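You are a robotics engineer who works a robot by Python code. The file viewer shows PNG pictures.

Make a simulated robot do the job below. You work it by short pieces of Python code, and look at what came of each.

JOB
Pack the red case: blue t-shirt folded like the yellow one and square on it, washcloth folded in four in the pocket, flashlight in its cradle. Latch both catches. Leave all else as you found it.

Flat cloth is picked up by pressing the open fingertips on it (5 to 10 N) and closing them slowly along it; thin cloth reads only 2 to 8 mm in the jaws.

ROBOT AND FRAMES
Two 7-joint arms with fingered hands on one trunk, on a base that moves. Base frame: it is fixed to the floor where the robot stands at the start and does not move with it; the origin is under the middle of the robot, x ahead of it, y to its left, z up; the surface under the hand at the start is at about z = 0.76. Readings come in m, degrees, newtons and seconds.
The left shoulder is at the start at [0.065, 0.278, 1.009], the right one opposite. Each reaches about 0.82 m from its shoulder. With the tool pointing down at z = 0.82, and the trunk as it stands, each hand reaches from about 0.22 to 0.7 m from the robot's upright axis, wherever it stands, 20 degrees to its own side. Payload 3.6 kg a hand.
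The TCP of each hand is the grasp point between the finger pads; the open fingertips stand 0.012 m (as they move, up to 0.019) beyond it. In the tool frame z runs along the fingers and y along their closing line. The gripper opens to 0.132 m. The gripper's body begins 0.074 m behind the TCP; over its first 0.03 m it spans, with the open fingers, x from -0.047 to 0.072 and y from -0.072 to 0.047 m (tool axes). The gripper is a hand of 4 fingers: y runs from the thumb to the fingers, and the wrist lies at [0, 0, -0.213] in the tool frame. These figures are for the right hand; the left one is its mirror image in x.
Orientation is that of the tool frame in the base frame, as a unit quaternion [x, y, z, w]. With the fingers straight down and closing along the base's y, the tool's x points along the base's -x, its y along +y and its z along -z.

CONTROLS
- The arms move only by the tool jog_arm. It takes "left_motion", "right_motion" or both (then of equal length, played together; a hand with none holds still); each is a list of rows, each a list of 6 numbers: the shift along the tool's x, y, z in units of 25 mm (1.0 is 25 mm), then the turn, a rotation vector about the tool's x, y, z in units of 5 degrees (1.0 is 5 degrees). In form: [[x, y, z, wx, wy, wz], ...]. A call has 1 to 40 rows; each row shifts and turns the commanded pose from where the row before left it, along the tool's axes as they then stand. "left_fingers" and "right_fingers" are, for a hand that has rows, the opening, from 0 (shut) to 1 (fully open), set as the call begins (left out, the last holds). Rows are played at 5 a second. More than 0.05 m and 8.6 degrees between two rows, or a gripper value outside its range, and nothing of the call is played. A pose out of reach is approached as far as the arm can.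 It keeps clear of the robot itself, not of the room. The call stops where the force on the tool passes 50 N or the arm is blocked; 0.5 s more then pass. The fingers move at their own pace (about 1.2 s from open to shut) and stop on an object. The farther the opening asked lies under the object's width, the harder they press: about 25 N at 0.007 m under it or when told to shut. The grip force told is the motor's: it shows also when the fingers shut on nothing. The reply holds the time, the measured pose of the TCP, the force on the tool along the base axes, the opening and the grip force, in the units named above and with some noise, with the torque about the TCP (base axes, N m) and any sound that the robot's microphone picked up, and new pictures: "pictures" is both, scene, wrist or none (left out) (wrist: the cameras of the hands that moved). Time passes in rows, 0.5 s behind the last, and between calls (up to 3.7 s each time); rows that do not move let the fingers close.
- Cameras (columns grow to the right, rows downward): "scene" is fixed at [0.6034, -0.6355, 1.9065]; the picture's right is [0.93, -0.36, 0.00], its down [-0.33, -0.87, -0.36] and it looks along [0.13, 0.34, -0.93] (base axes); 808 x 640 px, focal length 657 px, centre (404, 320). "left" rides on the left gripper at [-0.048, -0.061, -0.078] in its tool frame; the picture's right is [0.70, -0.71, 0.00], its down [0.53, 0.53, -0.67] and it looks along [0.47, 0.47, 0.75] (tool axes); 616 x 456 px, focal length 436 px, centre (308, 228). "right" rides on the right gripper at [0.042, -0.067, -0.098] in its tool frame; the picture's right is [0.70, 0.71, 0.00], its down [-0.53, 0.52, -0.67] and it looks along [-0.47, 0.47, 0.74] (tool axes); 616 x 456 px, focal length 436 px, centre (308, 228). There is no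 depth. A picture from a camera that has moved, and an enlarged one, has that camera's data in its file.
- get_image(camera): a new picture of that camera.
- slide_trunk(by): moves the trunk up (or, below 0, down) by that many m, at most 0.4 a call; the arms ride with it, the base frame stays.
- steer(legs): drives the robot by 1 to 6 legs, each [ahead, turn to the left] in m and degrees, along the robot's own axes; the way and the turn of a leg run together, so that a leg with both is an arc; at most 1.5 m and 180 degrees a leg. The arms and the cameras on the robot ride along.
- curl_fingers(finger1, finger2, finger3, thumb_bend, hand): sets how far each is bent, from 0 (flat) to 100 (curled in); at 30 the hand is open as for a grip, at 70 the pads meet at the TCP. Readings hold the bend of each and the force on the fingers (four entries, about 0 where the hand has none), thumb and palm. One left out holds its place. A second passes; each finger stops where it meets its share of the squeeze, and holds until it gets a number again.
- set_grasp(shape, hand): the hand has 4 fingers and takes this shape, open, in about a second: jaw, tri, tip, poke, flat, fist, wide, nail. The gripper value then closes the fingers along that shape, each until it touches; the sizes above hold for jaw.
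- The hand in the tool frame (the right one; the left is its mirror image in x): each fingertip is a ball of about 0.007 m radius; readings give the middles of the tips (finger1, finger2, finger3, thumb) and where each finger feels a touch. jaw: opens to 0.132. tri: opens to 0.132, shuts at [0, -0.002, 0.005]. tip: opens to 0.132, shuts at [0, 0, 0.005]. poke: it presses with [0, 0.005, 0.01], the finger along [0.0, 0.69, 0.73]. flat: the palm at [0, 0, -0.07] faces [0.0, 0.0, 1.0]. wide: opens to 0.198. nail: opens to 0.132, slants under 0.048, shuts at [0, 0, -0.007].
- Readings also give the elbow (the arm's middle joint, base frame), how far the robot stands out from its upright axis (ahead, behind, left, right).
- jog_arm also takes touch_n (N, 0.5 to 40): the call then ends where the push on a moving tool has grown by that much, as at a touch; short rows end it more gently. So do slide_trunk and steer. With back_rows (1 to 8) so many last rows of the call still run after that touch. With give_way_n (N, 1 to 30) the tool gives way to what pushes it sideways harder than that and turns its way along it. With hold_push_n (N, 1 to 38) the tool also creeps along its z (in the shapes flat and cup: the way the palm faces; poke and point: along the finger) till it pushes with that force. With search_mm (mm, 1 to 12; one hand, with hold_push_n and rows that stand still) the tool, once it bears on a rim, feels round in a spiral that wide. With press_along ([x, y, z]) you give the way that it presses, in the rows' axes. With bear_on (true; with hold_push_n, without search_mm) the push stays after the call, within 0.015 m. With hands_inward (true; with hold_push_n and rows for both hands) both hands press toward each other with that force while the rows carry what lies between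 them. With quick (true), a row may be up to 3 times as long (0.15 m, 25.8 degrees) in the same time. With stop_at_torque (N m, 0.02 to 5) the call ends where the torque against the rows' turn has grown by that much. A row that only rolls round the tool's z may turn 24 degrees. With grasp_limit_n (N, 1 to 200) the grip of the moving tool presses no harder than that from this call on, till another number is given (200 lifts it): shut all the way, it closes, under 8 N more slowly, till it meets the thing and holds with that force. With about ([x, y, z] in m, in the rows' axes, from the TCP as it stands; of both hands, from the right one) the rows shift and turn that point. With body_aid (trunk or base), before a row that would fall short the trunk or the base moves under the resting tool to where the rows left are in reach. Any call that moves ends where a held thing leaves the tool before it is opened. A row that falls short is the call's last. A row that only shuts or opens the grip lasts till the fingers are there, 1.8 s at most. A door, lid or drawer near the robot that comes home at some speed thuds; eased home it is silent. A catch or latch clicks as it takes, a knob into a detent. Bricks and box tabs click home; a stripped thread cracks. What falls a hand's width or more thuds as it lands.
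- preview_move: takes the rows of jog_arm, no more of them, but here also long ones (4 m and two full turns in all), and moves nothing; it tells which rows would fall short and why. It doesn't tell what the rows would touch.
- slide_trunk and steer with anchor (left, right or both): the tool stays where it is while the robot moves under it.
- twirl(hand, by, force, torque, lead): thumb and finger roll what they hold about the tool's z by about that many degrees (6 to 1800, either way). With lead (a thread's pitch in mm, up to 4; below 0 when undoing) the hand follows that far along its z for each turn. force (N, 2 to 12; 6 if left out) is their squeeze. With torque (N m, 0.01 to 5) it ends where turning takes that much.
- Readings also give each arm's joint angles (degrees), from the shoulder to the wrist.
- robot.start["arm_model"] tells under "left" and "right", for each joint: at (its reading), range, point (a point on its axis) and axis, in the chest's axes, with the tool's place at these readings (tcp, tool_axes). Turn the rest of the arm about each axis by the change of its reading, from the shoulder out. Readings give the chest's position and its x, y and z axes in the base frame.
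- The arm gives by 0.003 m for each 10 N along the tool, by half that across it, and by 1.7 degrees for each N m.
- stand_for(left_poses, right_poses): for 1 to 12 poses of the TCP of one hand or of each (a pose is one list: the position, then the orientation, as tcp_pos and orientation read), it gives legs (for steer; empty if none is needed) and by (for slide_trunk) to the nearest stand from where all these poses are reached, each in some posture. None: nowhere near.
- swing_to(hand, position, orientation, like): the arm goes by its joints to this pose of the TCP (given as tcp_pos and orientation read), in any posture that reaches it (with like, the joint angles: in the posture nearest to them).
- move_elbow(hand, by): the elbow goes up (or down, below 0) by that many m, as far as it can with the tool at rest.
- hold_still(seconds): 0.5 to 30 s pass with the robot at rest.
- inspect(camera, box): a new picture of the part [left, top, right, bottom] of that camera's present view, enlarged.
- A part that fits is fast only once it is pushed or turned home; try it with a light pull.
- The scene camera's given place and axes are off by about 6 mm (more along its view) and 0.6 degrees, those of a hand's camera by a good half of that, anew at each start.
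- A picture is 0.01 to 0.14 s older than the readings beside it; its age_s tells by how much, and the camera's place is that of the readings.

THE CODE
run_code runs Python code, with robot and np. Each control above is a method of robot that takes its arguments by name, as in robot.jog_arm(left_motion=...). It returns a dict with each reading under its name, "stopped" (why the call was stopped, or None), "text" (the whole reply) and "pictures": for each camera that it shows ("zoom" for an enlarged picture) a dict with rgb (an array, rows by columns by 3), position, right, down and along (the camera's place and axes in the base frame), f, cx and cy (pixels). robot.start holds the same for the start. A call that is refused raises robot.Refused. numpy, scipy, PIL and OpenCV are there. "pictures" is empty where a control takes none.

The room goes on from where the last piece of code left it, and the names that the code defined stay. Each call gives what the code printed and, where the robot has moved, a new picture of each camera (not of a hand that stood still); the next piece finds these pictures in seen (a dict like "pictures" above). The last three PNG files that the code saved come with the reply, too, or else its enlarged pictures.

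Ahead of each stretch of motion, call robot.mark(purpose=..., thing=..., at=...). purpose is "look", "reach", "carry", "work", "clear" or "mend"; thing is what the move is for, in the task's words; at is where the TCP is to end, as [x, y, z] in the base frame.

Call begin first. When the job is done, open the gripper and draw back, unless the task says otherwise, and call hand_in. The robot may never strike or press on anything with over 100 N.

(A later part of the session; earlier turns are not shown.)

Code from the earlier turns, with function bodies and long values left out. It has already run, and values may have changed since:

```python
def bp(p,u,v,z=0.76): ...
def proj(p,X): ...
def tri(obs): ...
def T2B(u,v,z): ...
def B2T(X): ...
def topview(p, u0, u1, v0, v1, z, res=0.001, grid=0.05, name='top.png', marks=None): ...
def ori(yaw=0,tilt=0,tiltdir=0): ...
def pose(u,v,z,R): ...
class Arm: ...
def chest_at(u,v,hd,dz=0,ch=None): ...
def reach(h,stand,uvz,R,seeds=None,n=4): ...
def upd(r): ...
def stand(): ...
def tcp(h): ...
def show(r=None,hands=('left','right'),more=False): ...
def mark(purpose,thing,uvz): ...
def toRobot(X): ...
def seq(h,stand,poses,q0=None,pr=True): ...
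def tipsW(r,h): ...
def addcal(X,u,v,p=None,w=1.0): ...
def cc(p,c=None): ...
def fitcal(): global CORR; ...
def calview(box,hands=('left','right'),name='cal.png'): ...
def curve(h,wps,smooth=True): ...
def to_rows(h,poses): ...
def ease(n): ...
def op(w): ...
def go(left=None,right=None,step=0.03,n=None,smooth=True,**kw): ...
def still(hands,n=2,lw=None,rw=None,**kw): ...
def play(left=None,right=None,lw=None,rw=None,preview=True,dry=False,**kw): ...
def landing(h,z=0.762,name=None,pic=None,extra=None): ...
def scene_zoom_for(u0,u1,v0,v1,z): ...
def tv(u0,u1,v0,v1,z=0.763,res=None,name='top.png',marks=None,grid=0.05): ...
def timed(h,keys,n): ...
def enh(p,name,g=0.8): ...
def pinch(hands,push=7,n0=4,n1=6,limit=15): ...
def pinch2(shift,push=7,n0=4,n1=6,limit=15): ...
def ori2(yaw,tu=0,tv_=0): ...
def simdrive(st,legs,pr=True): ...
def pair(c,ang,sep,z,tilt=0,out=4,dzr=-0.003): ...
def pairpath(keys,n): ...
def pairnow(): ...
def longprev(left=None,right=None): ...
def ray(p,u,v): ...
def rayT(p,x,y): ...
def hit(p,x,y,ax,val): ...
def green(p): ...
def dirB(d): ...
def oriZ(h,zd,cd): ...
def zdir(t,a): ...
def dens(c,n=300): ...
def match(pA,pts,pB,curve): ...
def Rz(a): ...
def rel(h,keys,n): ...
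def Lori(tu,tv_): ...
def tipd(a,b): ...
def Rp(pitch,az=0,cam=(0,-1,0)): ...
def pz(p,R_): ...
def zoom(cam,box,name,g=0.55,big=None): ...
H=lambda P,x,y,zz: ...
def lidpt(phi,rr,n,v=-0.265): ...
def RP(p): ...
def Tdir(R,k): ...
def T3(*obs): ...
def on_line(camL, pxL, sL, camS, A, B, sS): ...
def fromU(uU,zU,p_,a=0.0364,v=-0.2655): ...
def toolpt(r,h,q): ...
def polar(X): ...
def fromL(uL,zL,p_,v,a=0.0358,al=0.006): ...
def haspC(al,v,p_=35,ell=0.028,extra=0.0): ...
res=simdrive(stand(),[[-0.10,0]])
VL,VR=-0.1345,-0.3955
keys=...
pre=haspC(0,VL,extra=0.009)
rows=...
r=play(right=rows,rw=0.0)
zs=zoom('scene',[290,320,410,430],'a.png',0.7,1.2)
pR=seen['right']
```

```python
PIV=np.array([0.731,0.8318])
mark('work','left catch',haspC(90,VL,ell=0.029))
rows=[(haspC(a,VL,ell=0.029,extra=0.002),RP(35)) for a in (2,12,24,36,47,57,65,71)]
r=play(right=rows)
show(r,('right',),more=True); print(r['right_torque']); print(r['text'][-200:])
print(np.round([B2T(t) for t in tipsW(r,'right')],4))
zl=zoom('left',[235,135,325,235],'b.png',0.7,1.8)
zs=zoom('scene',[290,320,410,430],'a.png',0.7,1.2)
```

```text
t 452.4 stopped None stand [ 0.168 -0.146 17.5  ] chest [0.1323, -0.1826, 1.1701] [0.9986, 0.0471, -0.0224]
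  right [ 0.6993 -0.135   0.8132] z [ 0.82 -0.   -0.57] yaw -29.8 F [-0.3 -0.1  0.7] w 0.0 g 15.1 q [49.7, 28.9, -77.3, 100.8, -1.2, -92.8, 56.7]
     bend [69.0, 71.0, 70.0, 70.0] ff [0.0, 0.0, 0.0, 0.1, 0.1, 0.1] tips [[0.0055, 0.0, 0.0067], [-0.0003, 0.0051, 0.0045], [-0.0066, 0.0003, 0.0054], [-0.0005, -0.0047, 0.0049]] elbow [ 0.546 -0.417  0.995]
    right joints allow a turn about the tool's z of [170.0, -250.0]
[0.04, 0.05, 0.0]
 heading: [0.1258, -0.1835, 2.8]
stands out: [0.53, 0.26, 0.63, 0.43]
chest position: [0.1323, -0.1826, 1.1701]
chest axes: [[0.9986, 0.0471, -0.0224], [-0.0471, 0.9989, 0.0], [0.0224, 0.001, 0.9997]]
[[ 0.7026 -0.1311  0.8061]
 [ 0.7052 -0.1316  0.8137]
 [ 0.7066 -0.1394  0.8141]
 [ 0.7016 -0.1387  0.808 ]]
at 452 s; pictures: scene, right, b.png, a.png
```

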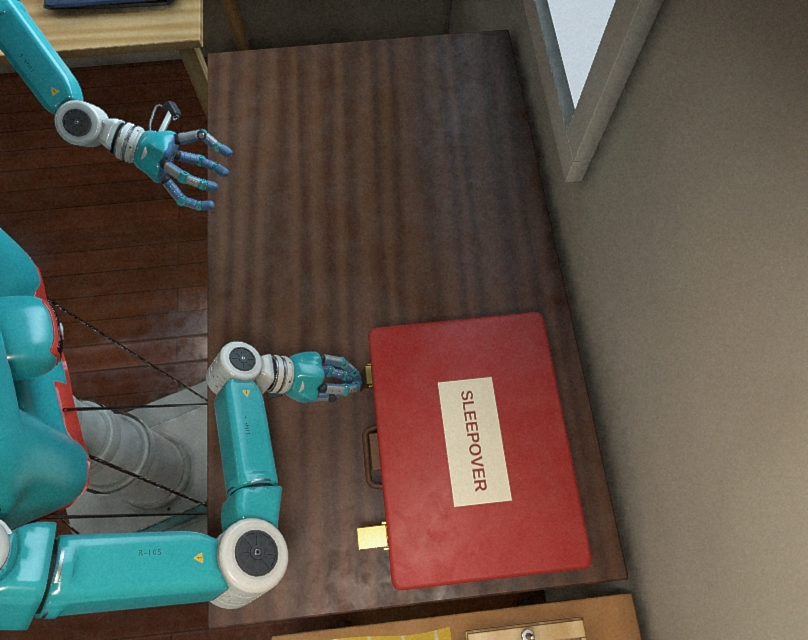

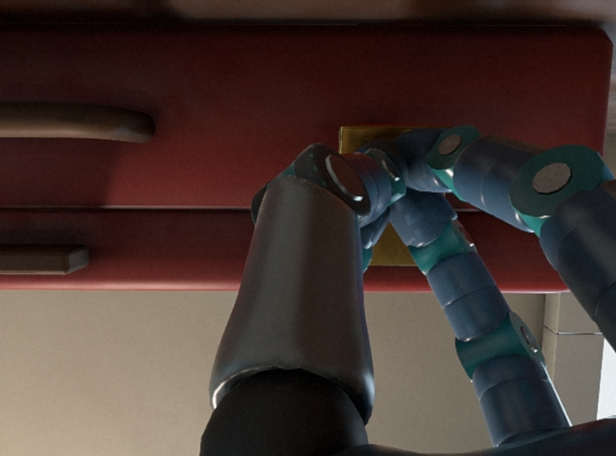

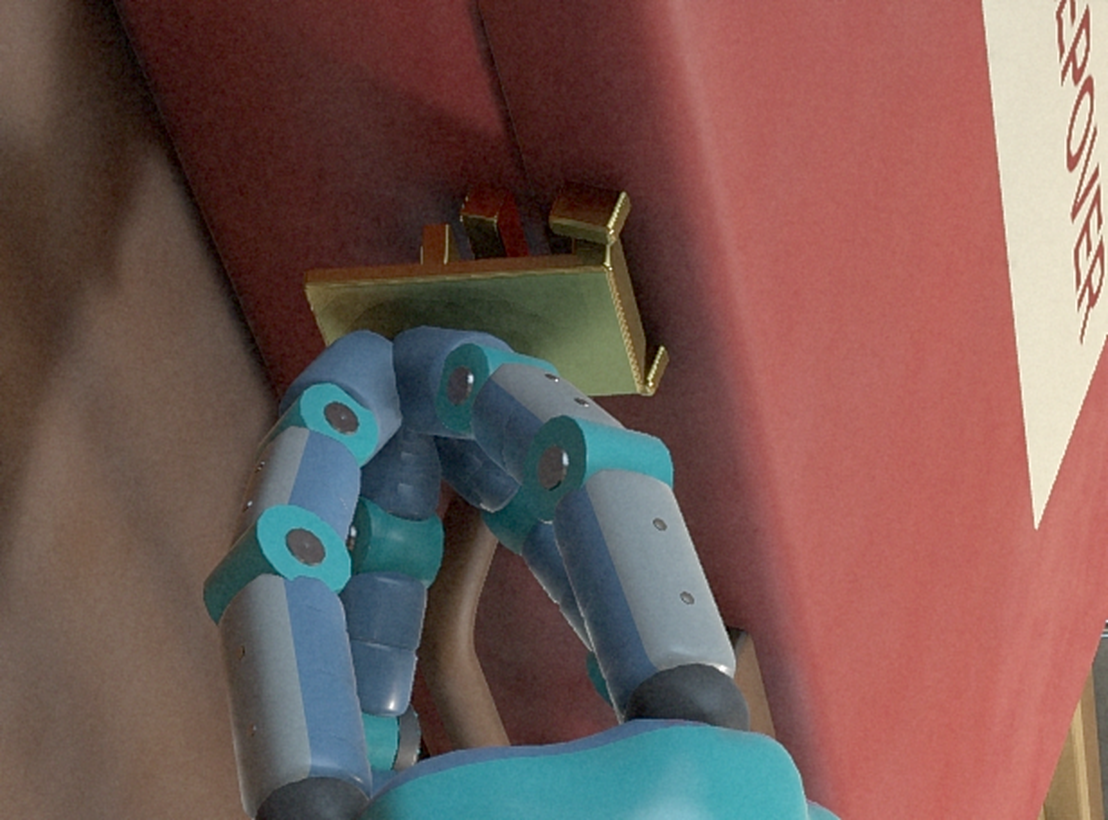

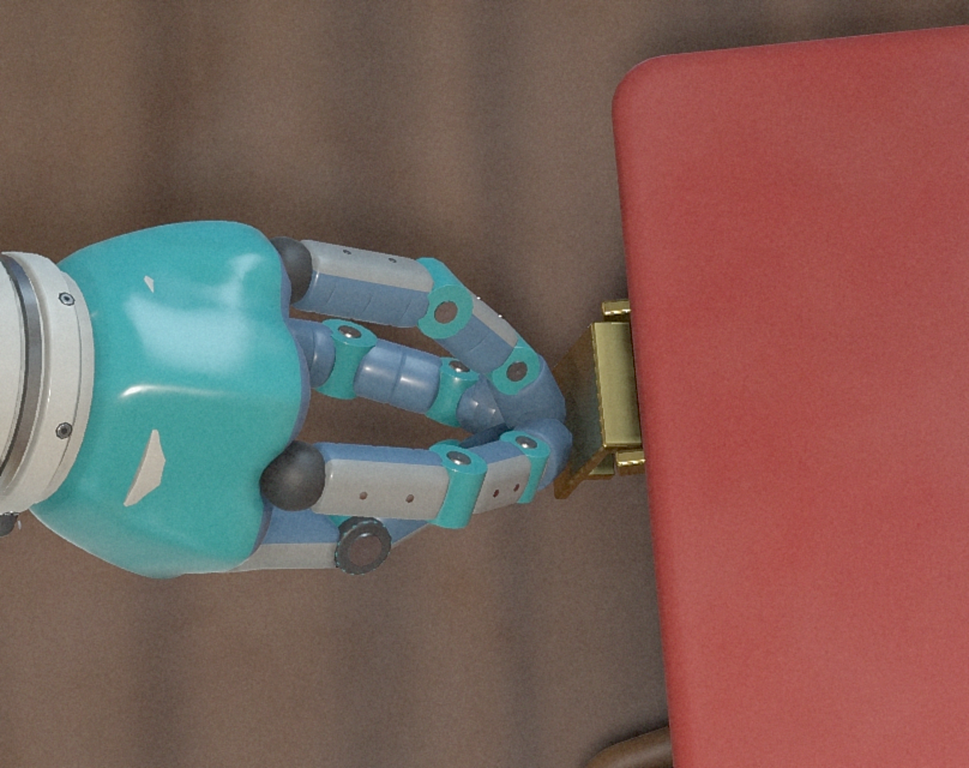

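```python
print(haspC(80,VL,ell=0.029),haspC(90,VL,ell=0.029))
rows=[(np.array([uu,VL,zz]),RP(35)) for uu,zz in [(0.7015,0.8105),(0.7035,0.8085),(0.7052,0.807),(0.7067,0.806),(0.708,0.8052),(0.7092,0.8048),(0.7104,0.8046),(0.7116,0.8045),(0.7128,0.8045),(0.714,0.8045)]]
r=play(right=rows,touch_n=8)
show(r,('right',),more=True); print(r['right_torque']); print(r['text'][-420:])
zl=zoom('left',[235,135,325,235],'b.png',0.7,1.8)
zs=zoom('scene',[290,320,410,430],'a.png',0.7,1.2)
```

```text
[ 0.704  -0.1345  0.8093] [ 0.708  -0.1345  0.8057]
t 455.0 stopped stopped in row 10 (right hand): the force on the tool changed by as much as was asked; the commanded pose now lies on the row's line, as far along as the tool got stand [ 0.168 -0.146 17.5  ] chest [0.1317, -0.1827, 1.1703] [0.9986, 0.0471, -0.022]
  right [ 0.7074 -0.1339  0.8045] z [ 0.82  0.   -0.57] yaw -30.0 F [-2.6  0.4  0.3] w 0.0 g 14.5 q [49.2, 28.6, -77.1, 98.2, -1.7, -90.1, 56.9]
     bend [69.0, 71.0, 70.0, 70.0] ff [0.1, 0.0, 0.0, 0.0, 0.1, 0.1] tips [[0.0055, 0.0, 0.0067], [-0.0003, 0.0051, 0.0045], [-0.0066, -0.0003, 0.0047], [-0.0005, -0.0037, 0.0063]] elbow [ 0.543 -0.417  0.993]
    right joints allow a turn about the tool's z of [170.0, -290.0]
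    heard click
    stopped in row 10 (right hand) the force on the tool changed by as much as was asked; the commanded pose now lies on the row's line, as far along as the tool got
[0.0, 0.01, -0.02]
t (down, up): [-0.447, 0.228]
robot x, y, heading: [0.1259, -0.1835, 2.8]
stands out: [0.54, 0.26, 0.63, 0.43]
chest position: [0.1317, -0.1827, 1.1703]
chest axes: [[0.9986, 0.0471, -0.022], [-0.0471, 0.9989, -0.0001], [0.022, 0.0012, 0.9998]]
heard: click
stopped in row 10 (right hand): the force on the tool changed by as much as was asked; the commanded pose now lies on the row's line, as far along as the tool got
at 455 s; pictures: scene, right, b.png, a.png
```

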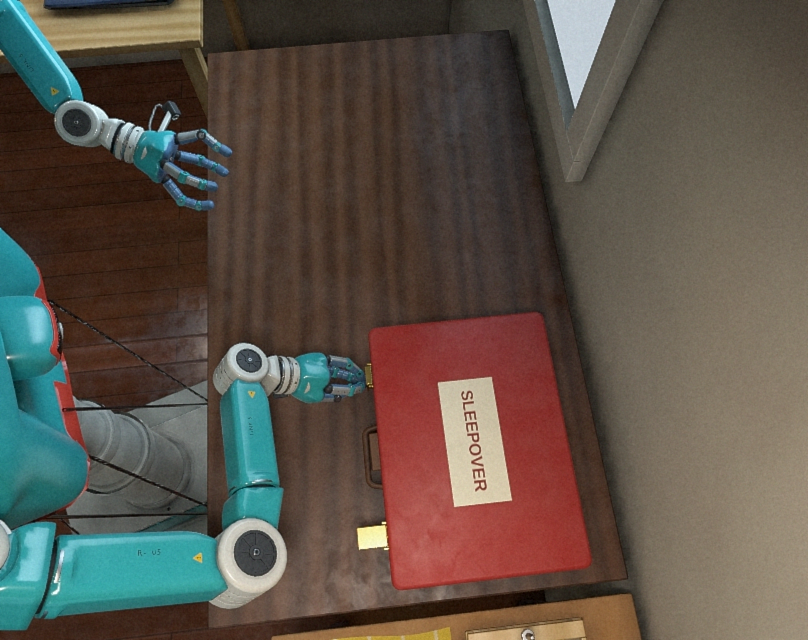

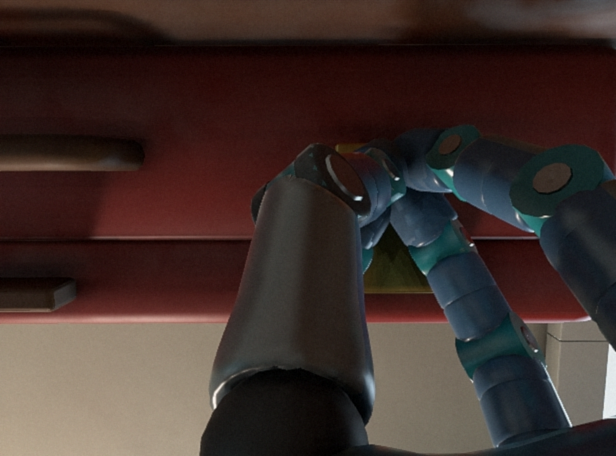

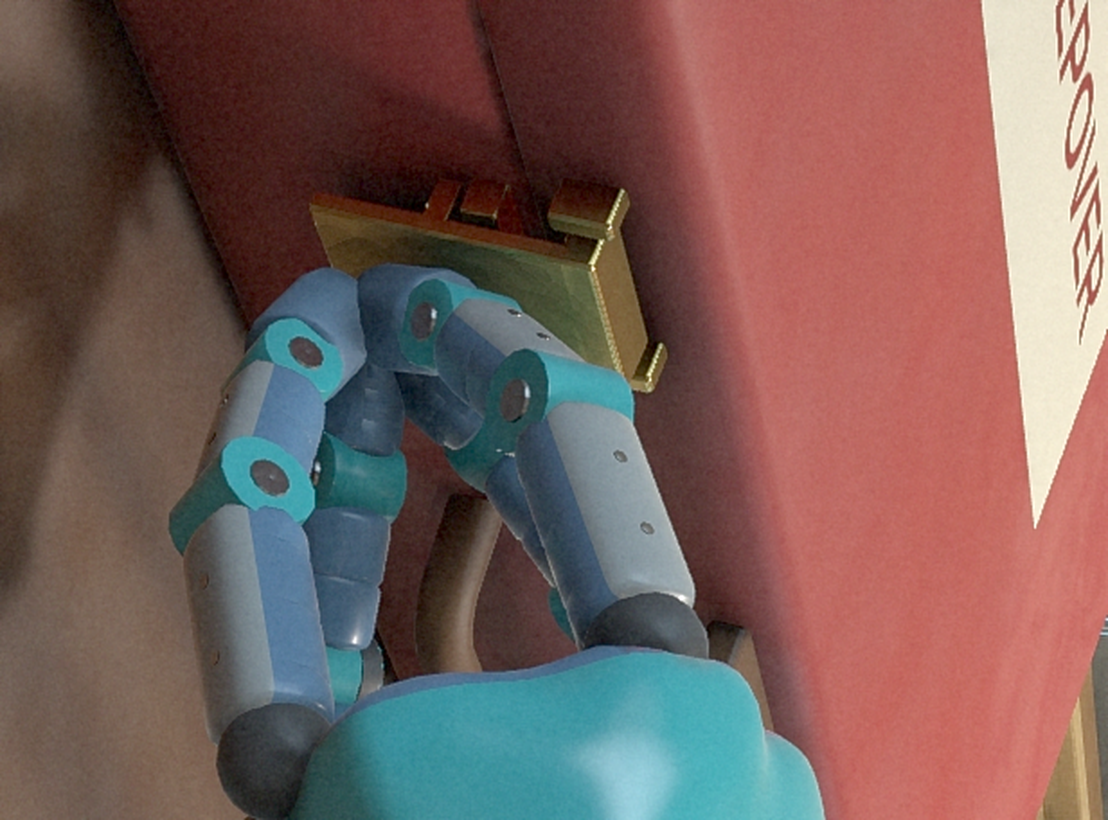

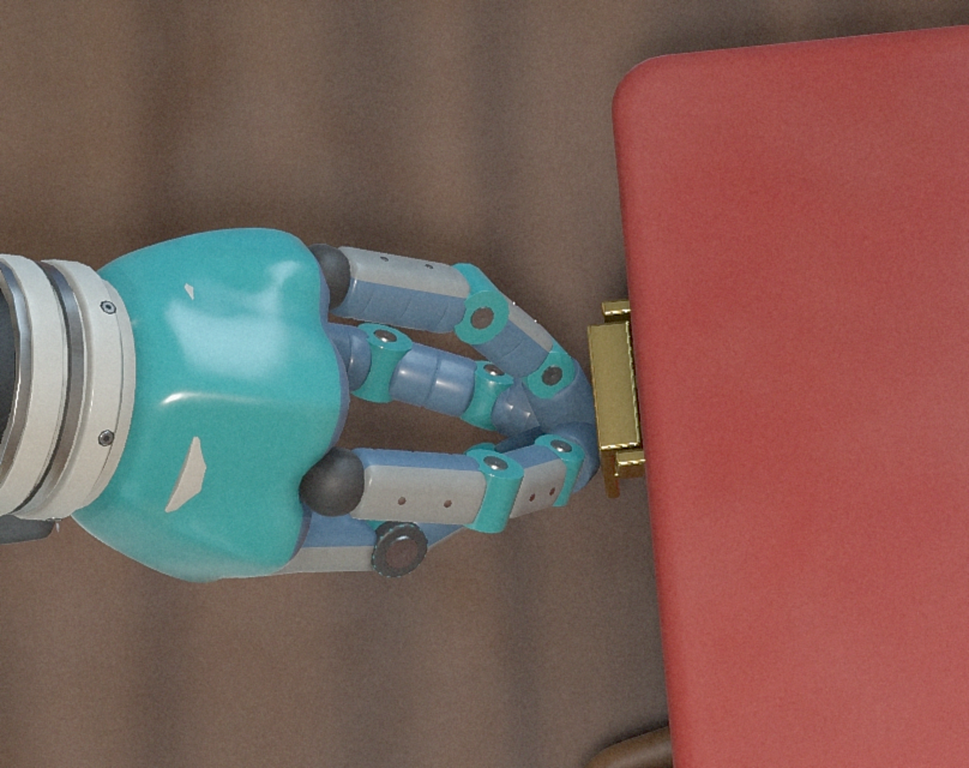

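```python
pre=haspC(0,VR,ell=0.029,extra=0.008)
mark('reach','right catch',pre)
rows=timed('right',[(0.13,np.array([0.690,-0.138,0.808]),RP(35)),(0.32,np.array([0.680,-0.190,0.828]),RP(35)),(0.6,np.array([0.683,-0.300,0.860]),RP(35)),(0.85,np.array([0.694,-0.380,0.869]),RP(35)),(1.0,pre,RP(35))],13)
r=play(right=rows)
show(r,('right',),more=True)
pR=seen['right']
zs=zoom('scene',[300,480,420,590],'a.png',0.7,1.2)
zl=zoom('left',[235,135,345,300],'b.png',0.7,1.8)
```

```text
t 457.9 stopped None stand [ 0.168 -0.146 17.5  ] chest [0.1319, -0.1828, 1.1705] [0.9986, 0.047, -0.0222]
  right [ 0.6988 -0.3967  0.8641] z [ 0.82 -0.   -0.58] yaw -30.2 F [0.5 0.1 0.1] w 0.0 g 15.0 q [35.7, 79.2, -73.3, 131.4, -2.6, -72.2, 62.4]
     bend [69.0, 71.0, 70.0, 70.0] ff [0.0, 0.0, 0.1, 0.2, 0.0, 0.0] tips [[0.0055, 0.0, 0.0067], [-0.0003, 0.0051, 0.0045], [-0.0066, -0.0003, 0.0047], [0.0001, -0.0039, 0.0057]] elbow [ 0.475 -0.649  1.122]
    right joints allow a turn about the tool's z of [220.0, -270.0]
at 458 s; pictures: scene, right, a.png, b.png
```

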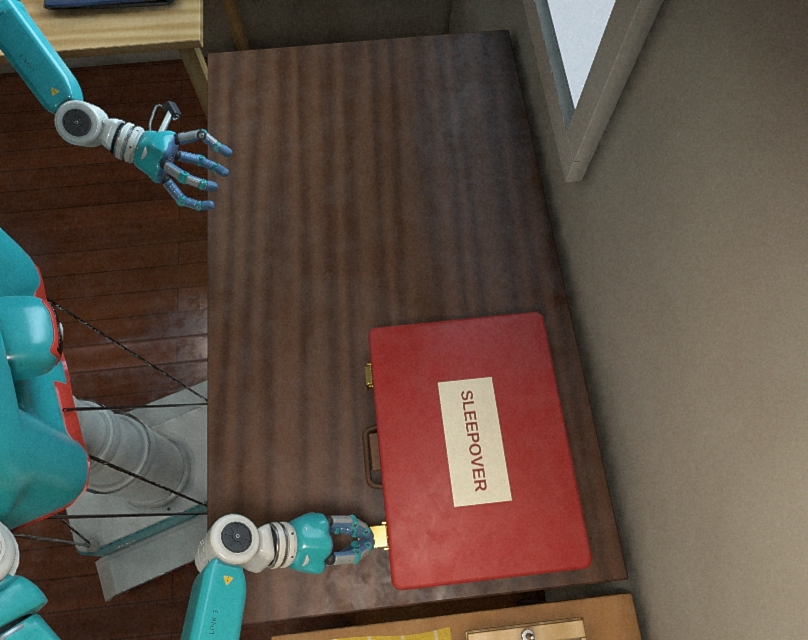

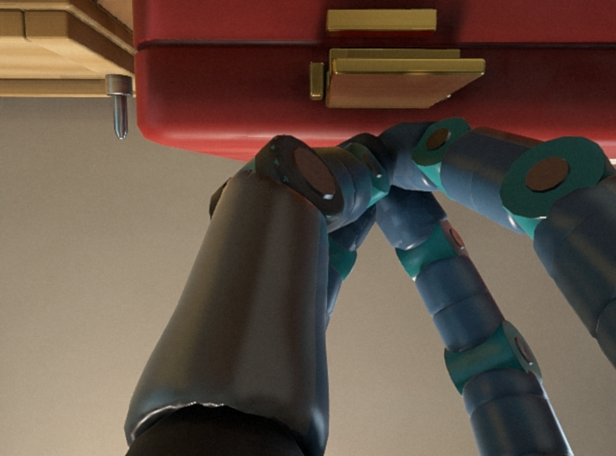

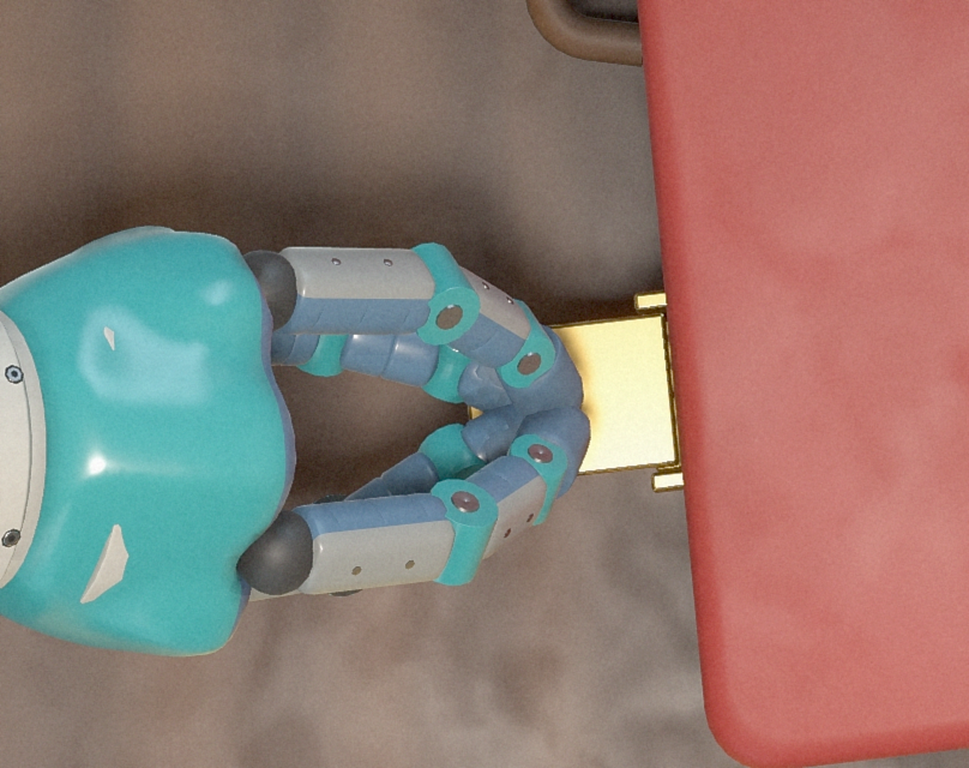

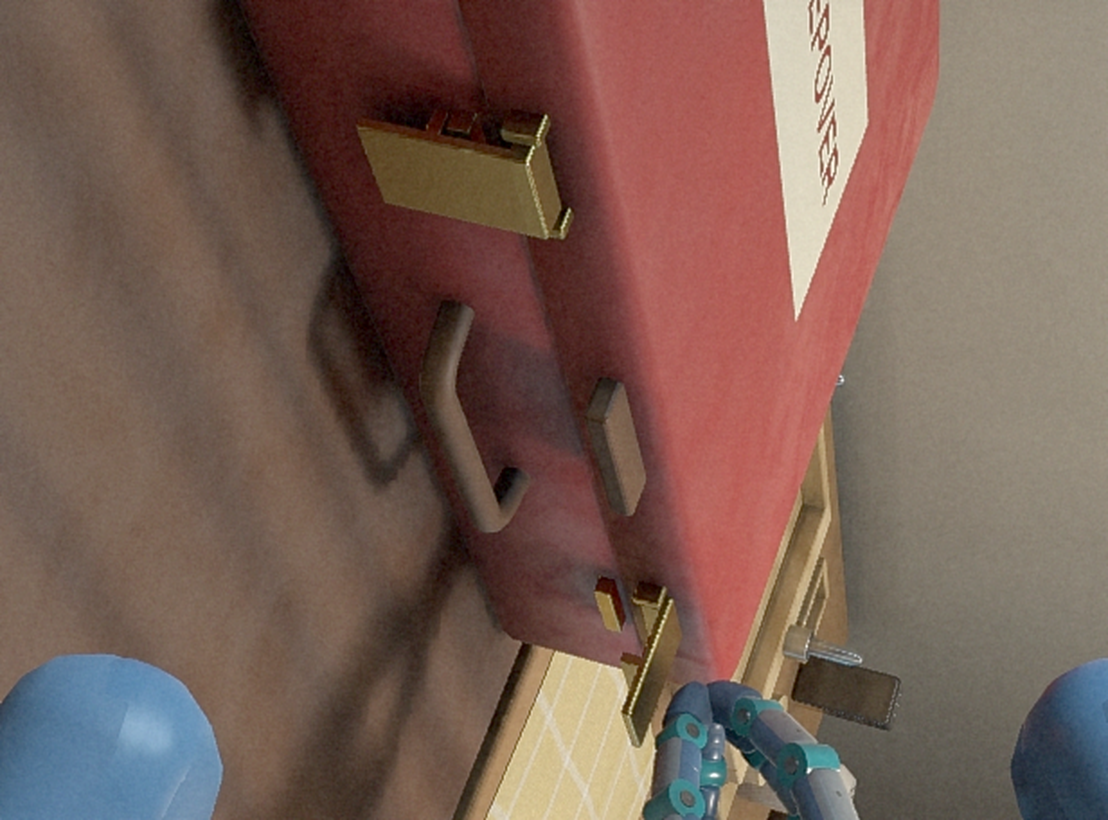

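```python
lug,e=T3((pR,311,99),(zs,654/1.2,484/1.2)); print(lug,e, np.round(hit(pR,327,20,0,0.7275),4),np.round(hit(pR,437,20,0,0.7275),4),np.round(hit(pR,250,43,0,0.734),4))
du,dz=float(np.clip(lug[0]-0.7282,-0.003,0.003)),float(np.clip(lug[2]-0.8366,-0.003,0.003)); print(du,dz)
PIV=np.array([0.731+du,0.8318+dz])
mark('work','right catch',haspC(90,VR,ell=0.029))
rows=[(haspC(a,VR,ell=0.029,extra=0.002),RP(35)) for a in (2,12,24,36,47,57,65,71)]
rows+=[(np.array([uu+du,VR,zz+dz]),RP(35)) for uu,zz in [(0.7015,0.8105),(0.7035,0.8085),(0.7052,0.807),(0.7067,0.806),(0.708,0.8052),(0.7092,0.8048),(0.7104,0.8046),(0.7116,0.8045),(0.7128,0.8045),(0.714,0.8045)]]
r=play(right=rows,touch_n=8)
show(r,('right',),more=True)
zs=zoom('scene',[300,480,420,590],'a.png',0.7,1.2)
zl=zoom('left',[235,135,345,300],'b.png',0.7,1.8)
```

```text
[ 0.7264 -0.2847  0.7709] [0.1276 0.1276] [ 0.7275 -0.1524  0.7541] [ 0.7275 -0.1207  0.7545] [ 0.734  -0.1755  0.7584]
-0.0017999999999999128 -0.003
t 462.9 stopped stopped in row 18 (right hand): the force on the tool changed by as much as was asked; the commanded pose now lies on the row's line, as far along as the tool got stand [ 0.168 -0.146 17.5  ] chest [0.1319, -0.1829, 1.1692] [0.9987, 0.0469, -0.0222]
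  right [ 0.7071 -0.395   0.801 ] z [ 0.82  0.   -0.57] yaw -29.3 F [-3.  -0.2  0.3] w 0.0 g 14.6 q [32.4, 71.7, -76.5, 120.4, -10.8, -68.1, 65.7]
     bend [69.0, 71.0, 70.0, 70.0] ff [0.0, 0.1, 0.0, 0.0, 0.1, 0.0] tips [[0.0055, 0.0, 0.0067], [-0.0003, 0.0051, 0.0045], [-0.0066, -0.0003, 0.0047], [-0.0004, -0.0035, 0.0067]] elbow [ 0.477 -0.633  1.08 ]
    right joints allow a turn about the tool's z of [220.0, -280.0]
    heard click
    stopped in row 18 (right hand) the force on the tool changed by as much as was asked; the commanded pose now lies on the row's line, as far along as the tool got
at 463 s; pictures: scene, right, a.png, b.png
```

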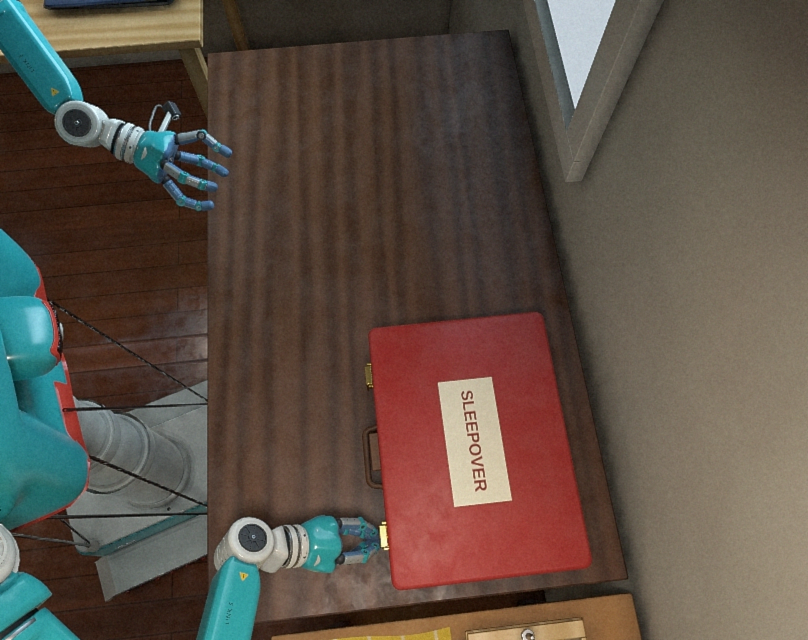

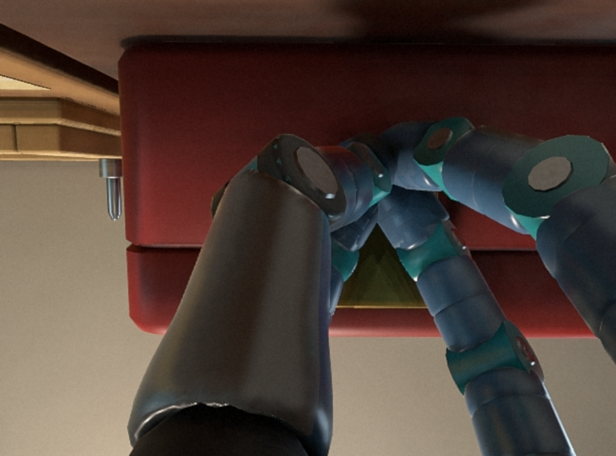

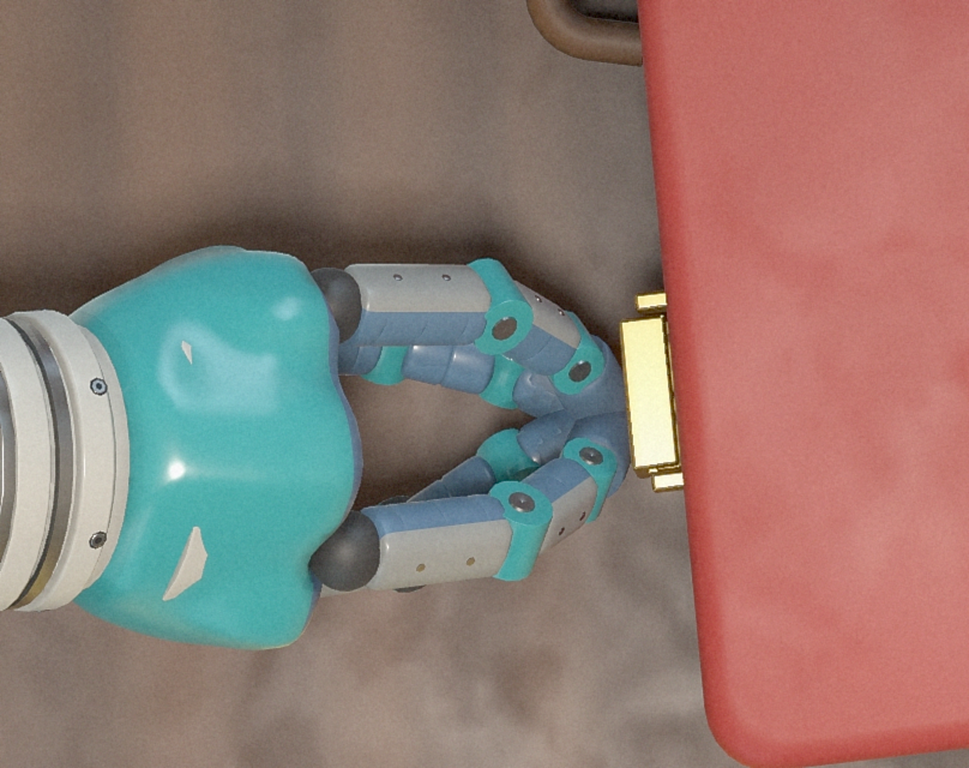

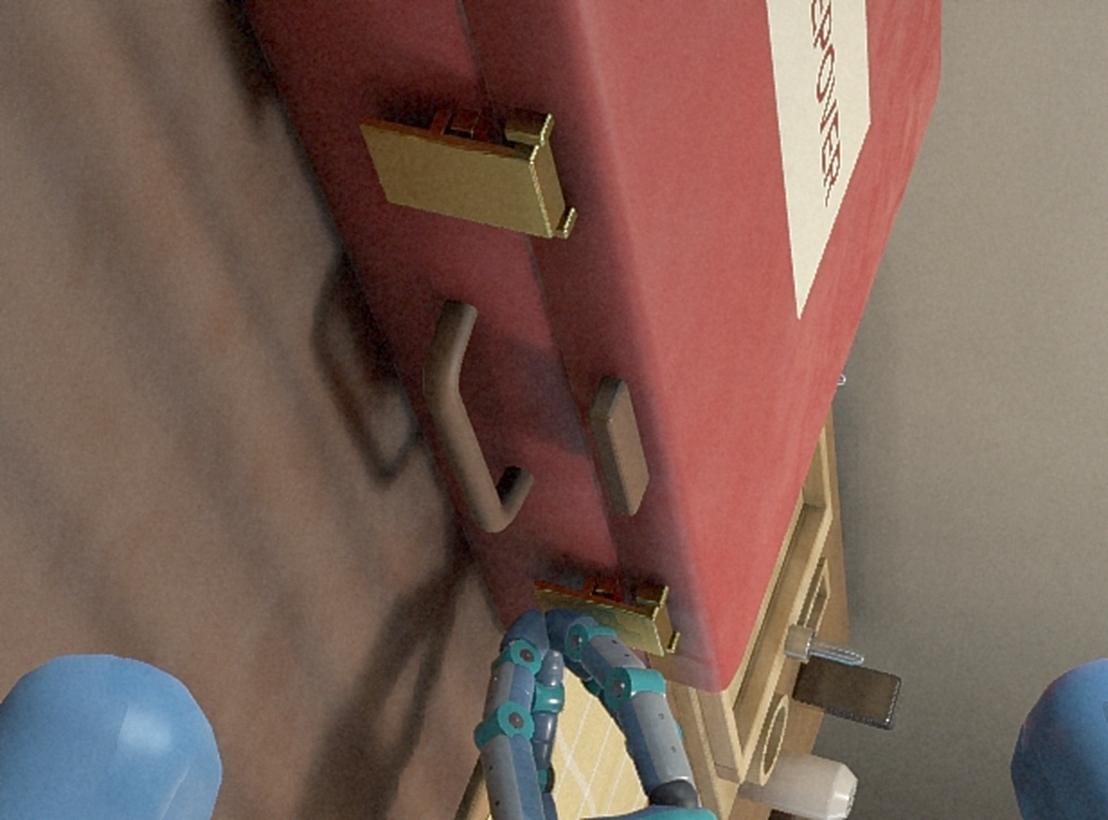

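```python
end=np.array([0.655,-0.385,0.845])
mark('clear','red case',end)
rows=timed('right',[(0.3,np.array([0.680,-0.394,0.810]),RP(35)),(1.0,end,RP(35))],5)
r=play(right=rows,rw=0.08)
show(r,('right',))
mark('clear','red case',(0.541,-0.421,0.845))
r=robot.steer(legs=[[-0.12,0]]); upd(r)
show(r,('left','right'))
zs=zoom('scene',[340,300,610,600],'a.png',0.8,1.3)
zr=zoom('right',[200,40,616,260],'b.png',0.6,1.8)
zl=zoom('left',[200,60,400,280],'c.png',0.7,1.8)
```

```text
t 464.2 stopped None stand [ 0.168 -0.146 17.5  ] chest [0.1322, -0.183, 1.1692] [0.9986, 0.0469, -0.0225]
  right [ 0.6557 -0.3853  0.8457] z [ 0.82 -0.   -0.57] yaw -30.0 F [-0.   0.1 -0.1] w 0.0796 g 0.1 q [30.3, 75.4, -74.8, 135.5, -10.4, -79.4, 64.1]
    right joints allow a turn about the tool's z of [220.0, -280.0]
t 465.3 stopped None stand [ 0.053 -0.18  17.3  ] chest [0.0077, -0.1887, 1.1694] [0.9987, 0.0471, -0.0182]
  left [0.3924 0.1528 0.9794] z [ 0.88 -0.33 -0.34] yaw 140.7 F [-0.2 -0.1 -0.2] w 0.0796 g 0.1 q [73.9, 85.6, -107.3, 138.8, -38.2, -34.6, -15.8]
  right [ 0.5382 -0.4217  0.8471] z [ 0.82  0.   -0.57] yaw -29.8 F [-0.3  0.3  0.2] w 0.0796 g 0.0 q [30.2, 75.4, -74.9, 135.5, -10.5, -79.3, 64.2]
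at 465 s; pictures: scene, right, left, a.png, b.png, c.png
```

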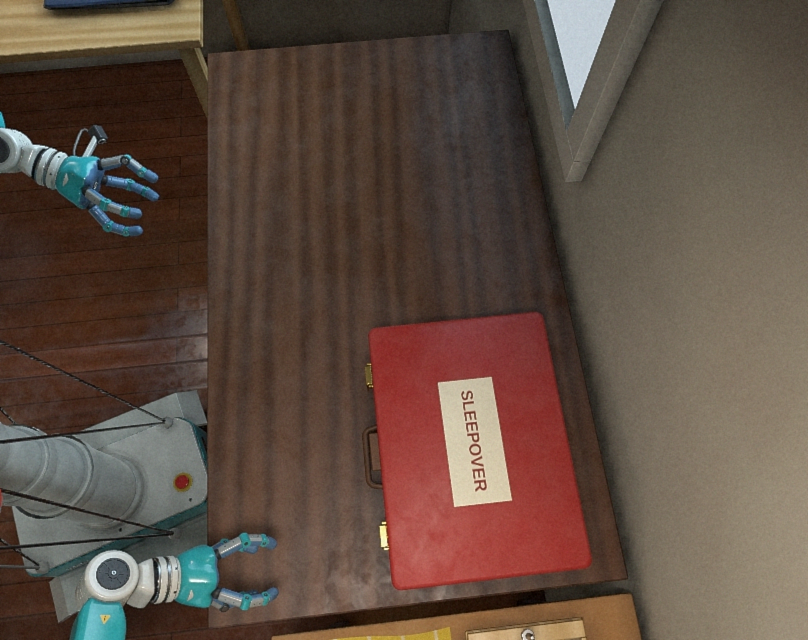

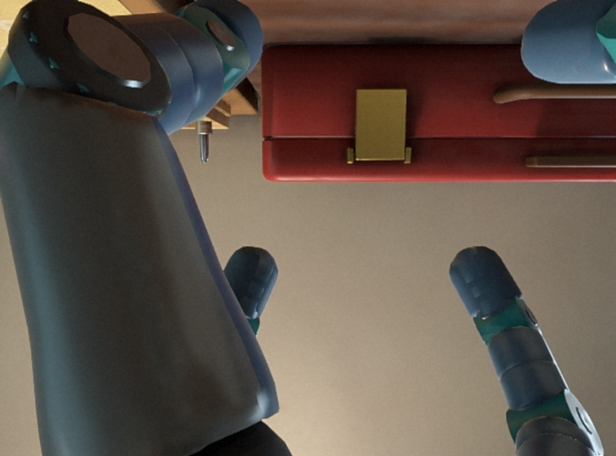

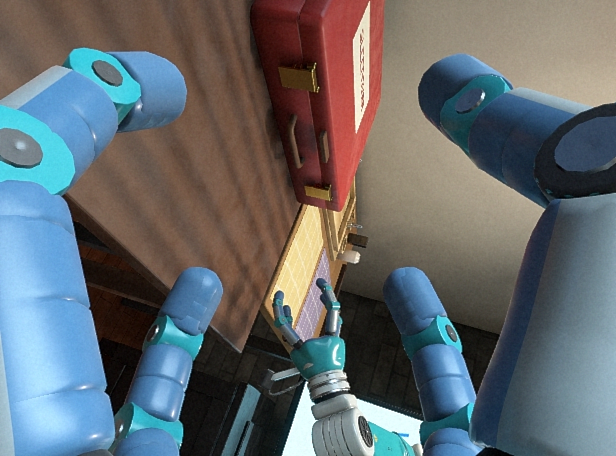

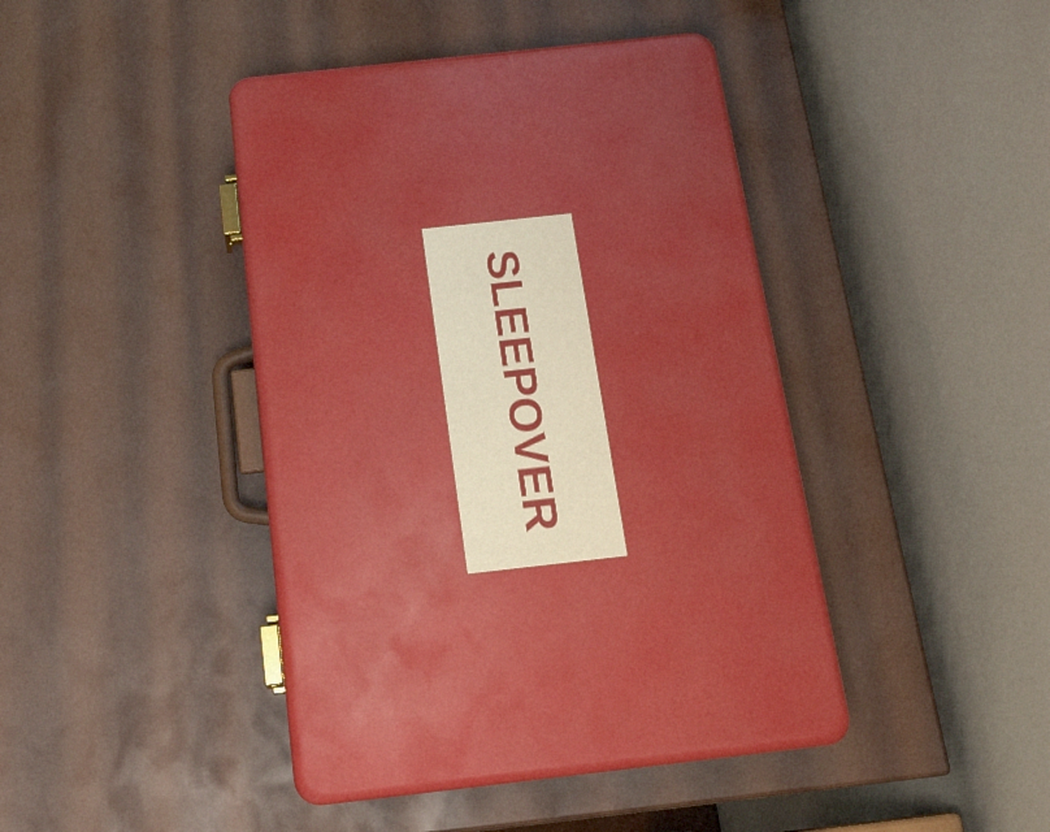

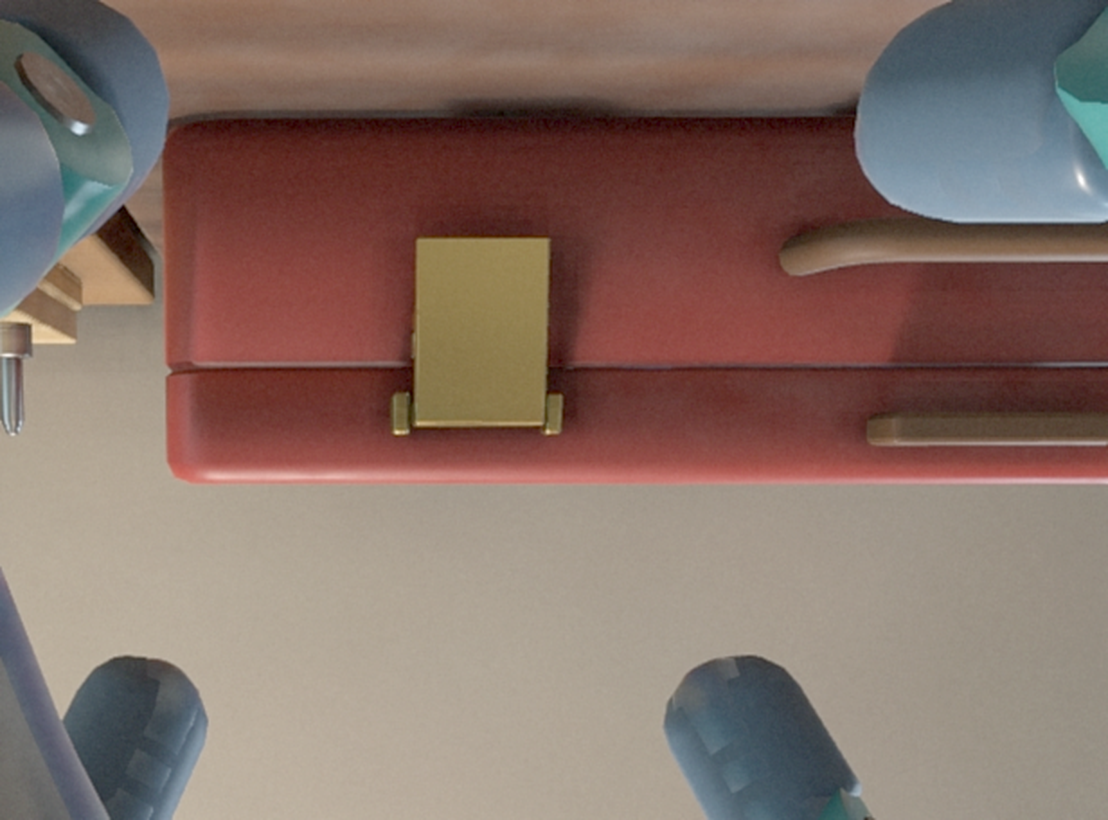

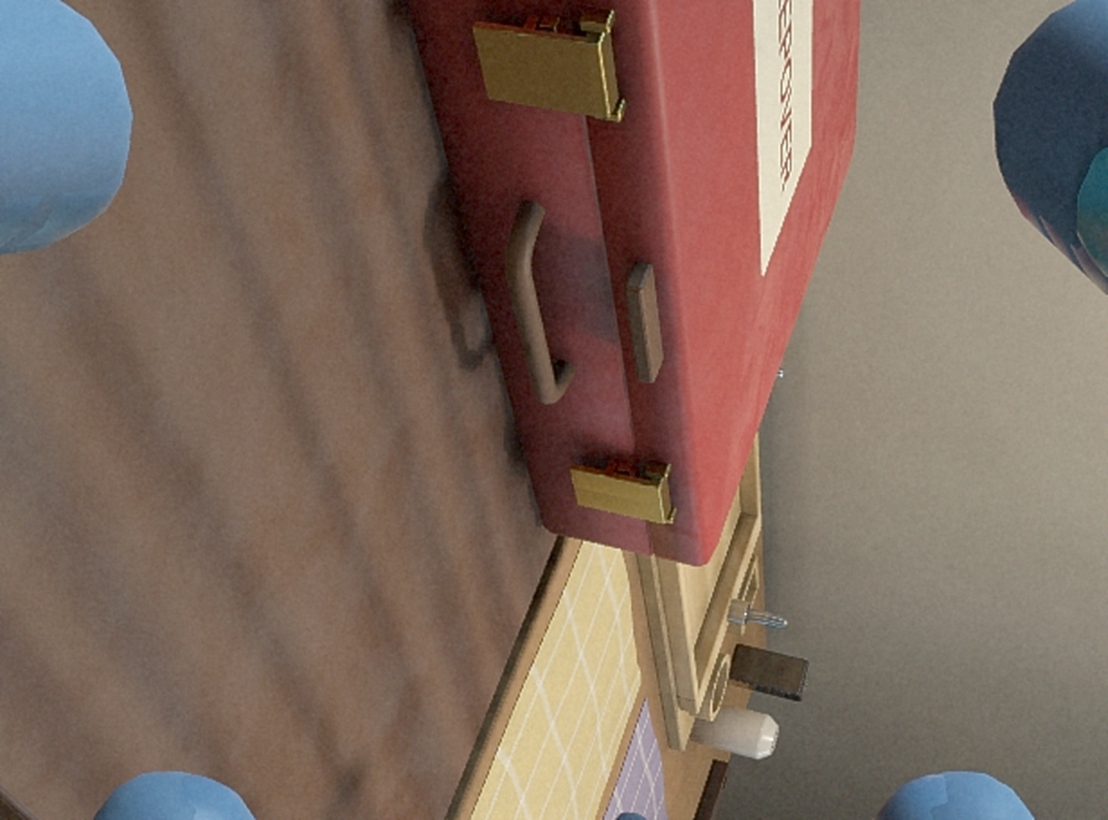

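Request:
hand_in()

```text
Handed in.
```

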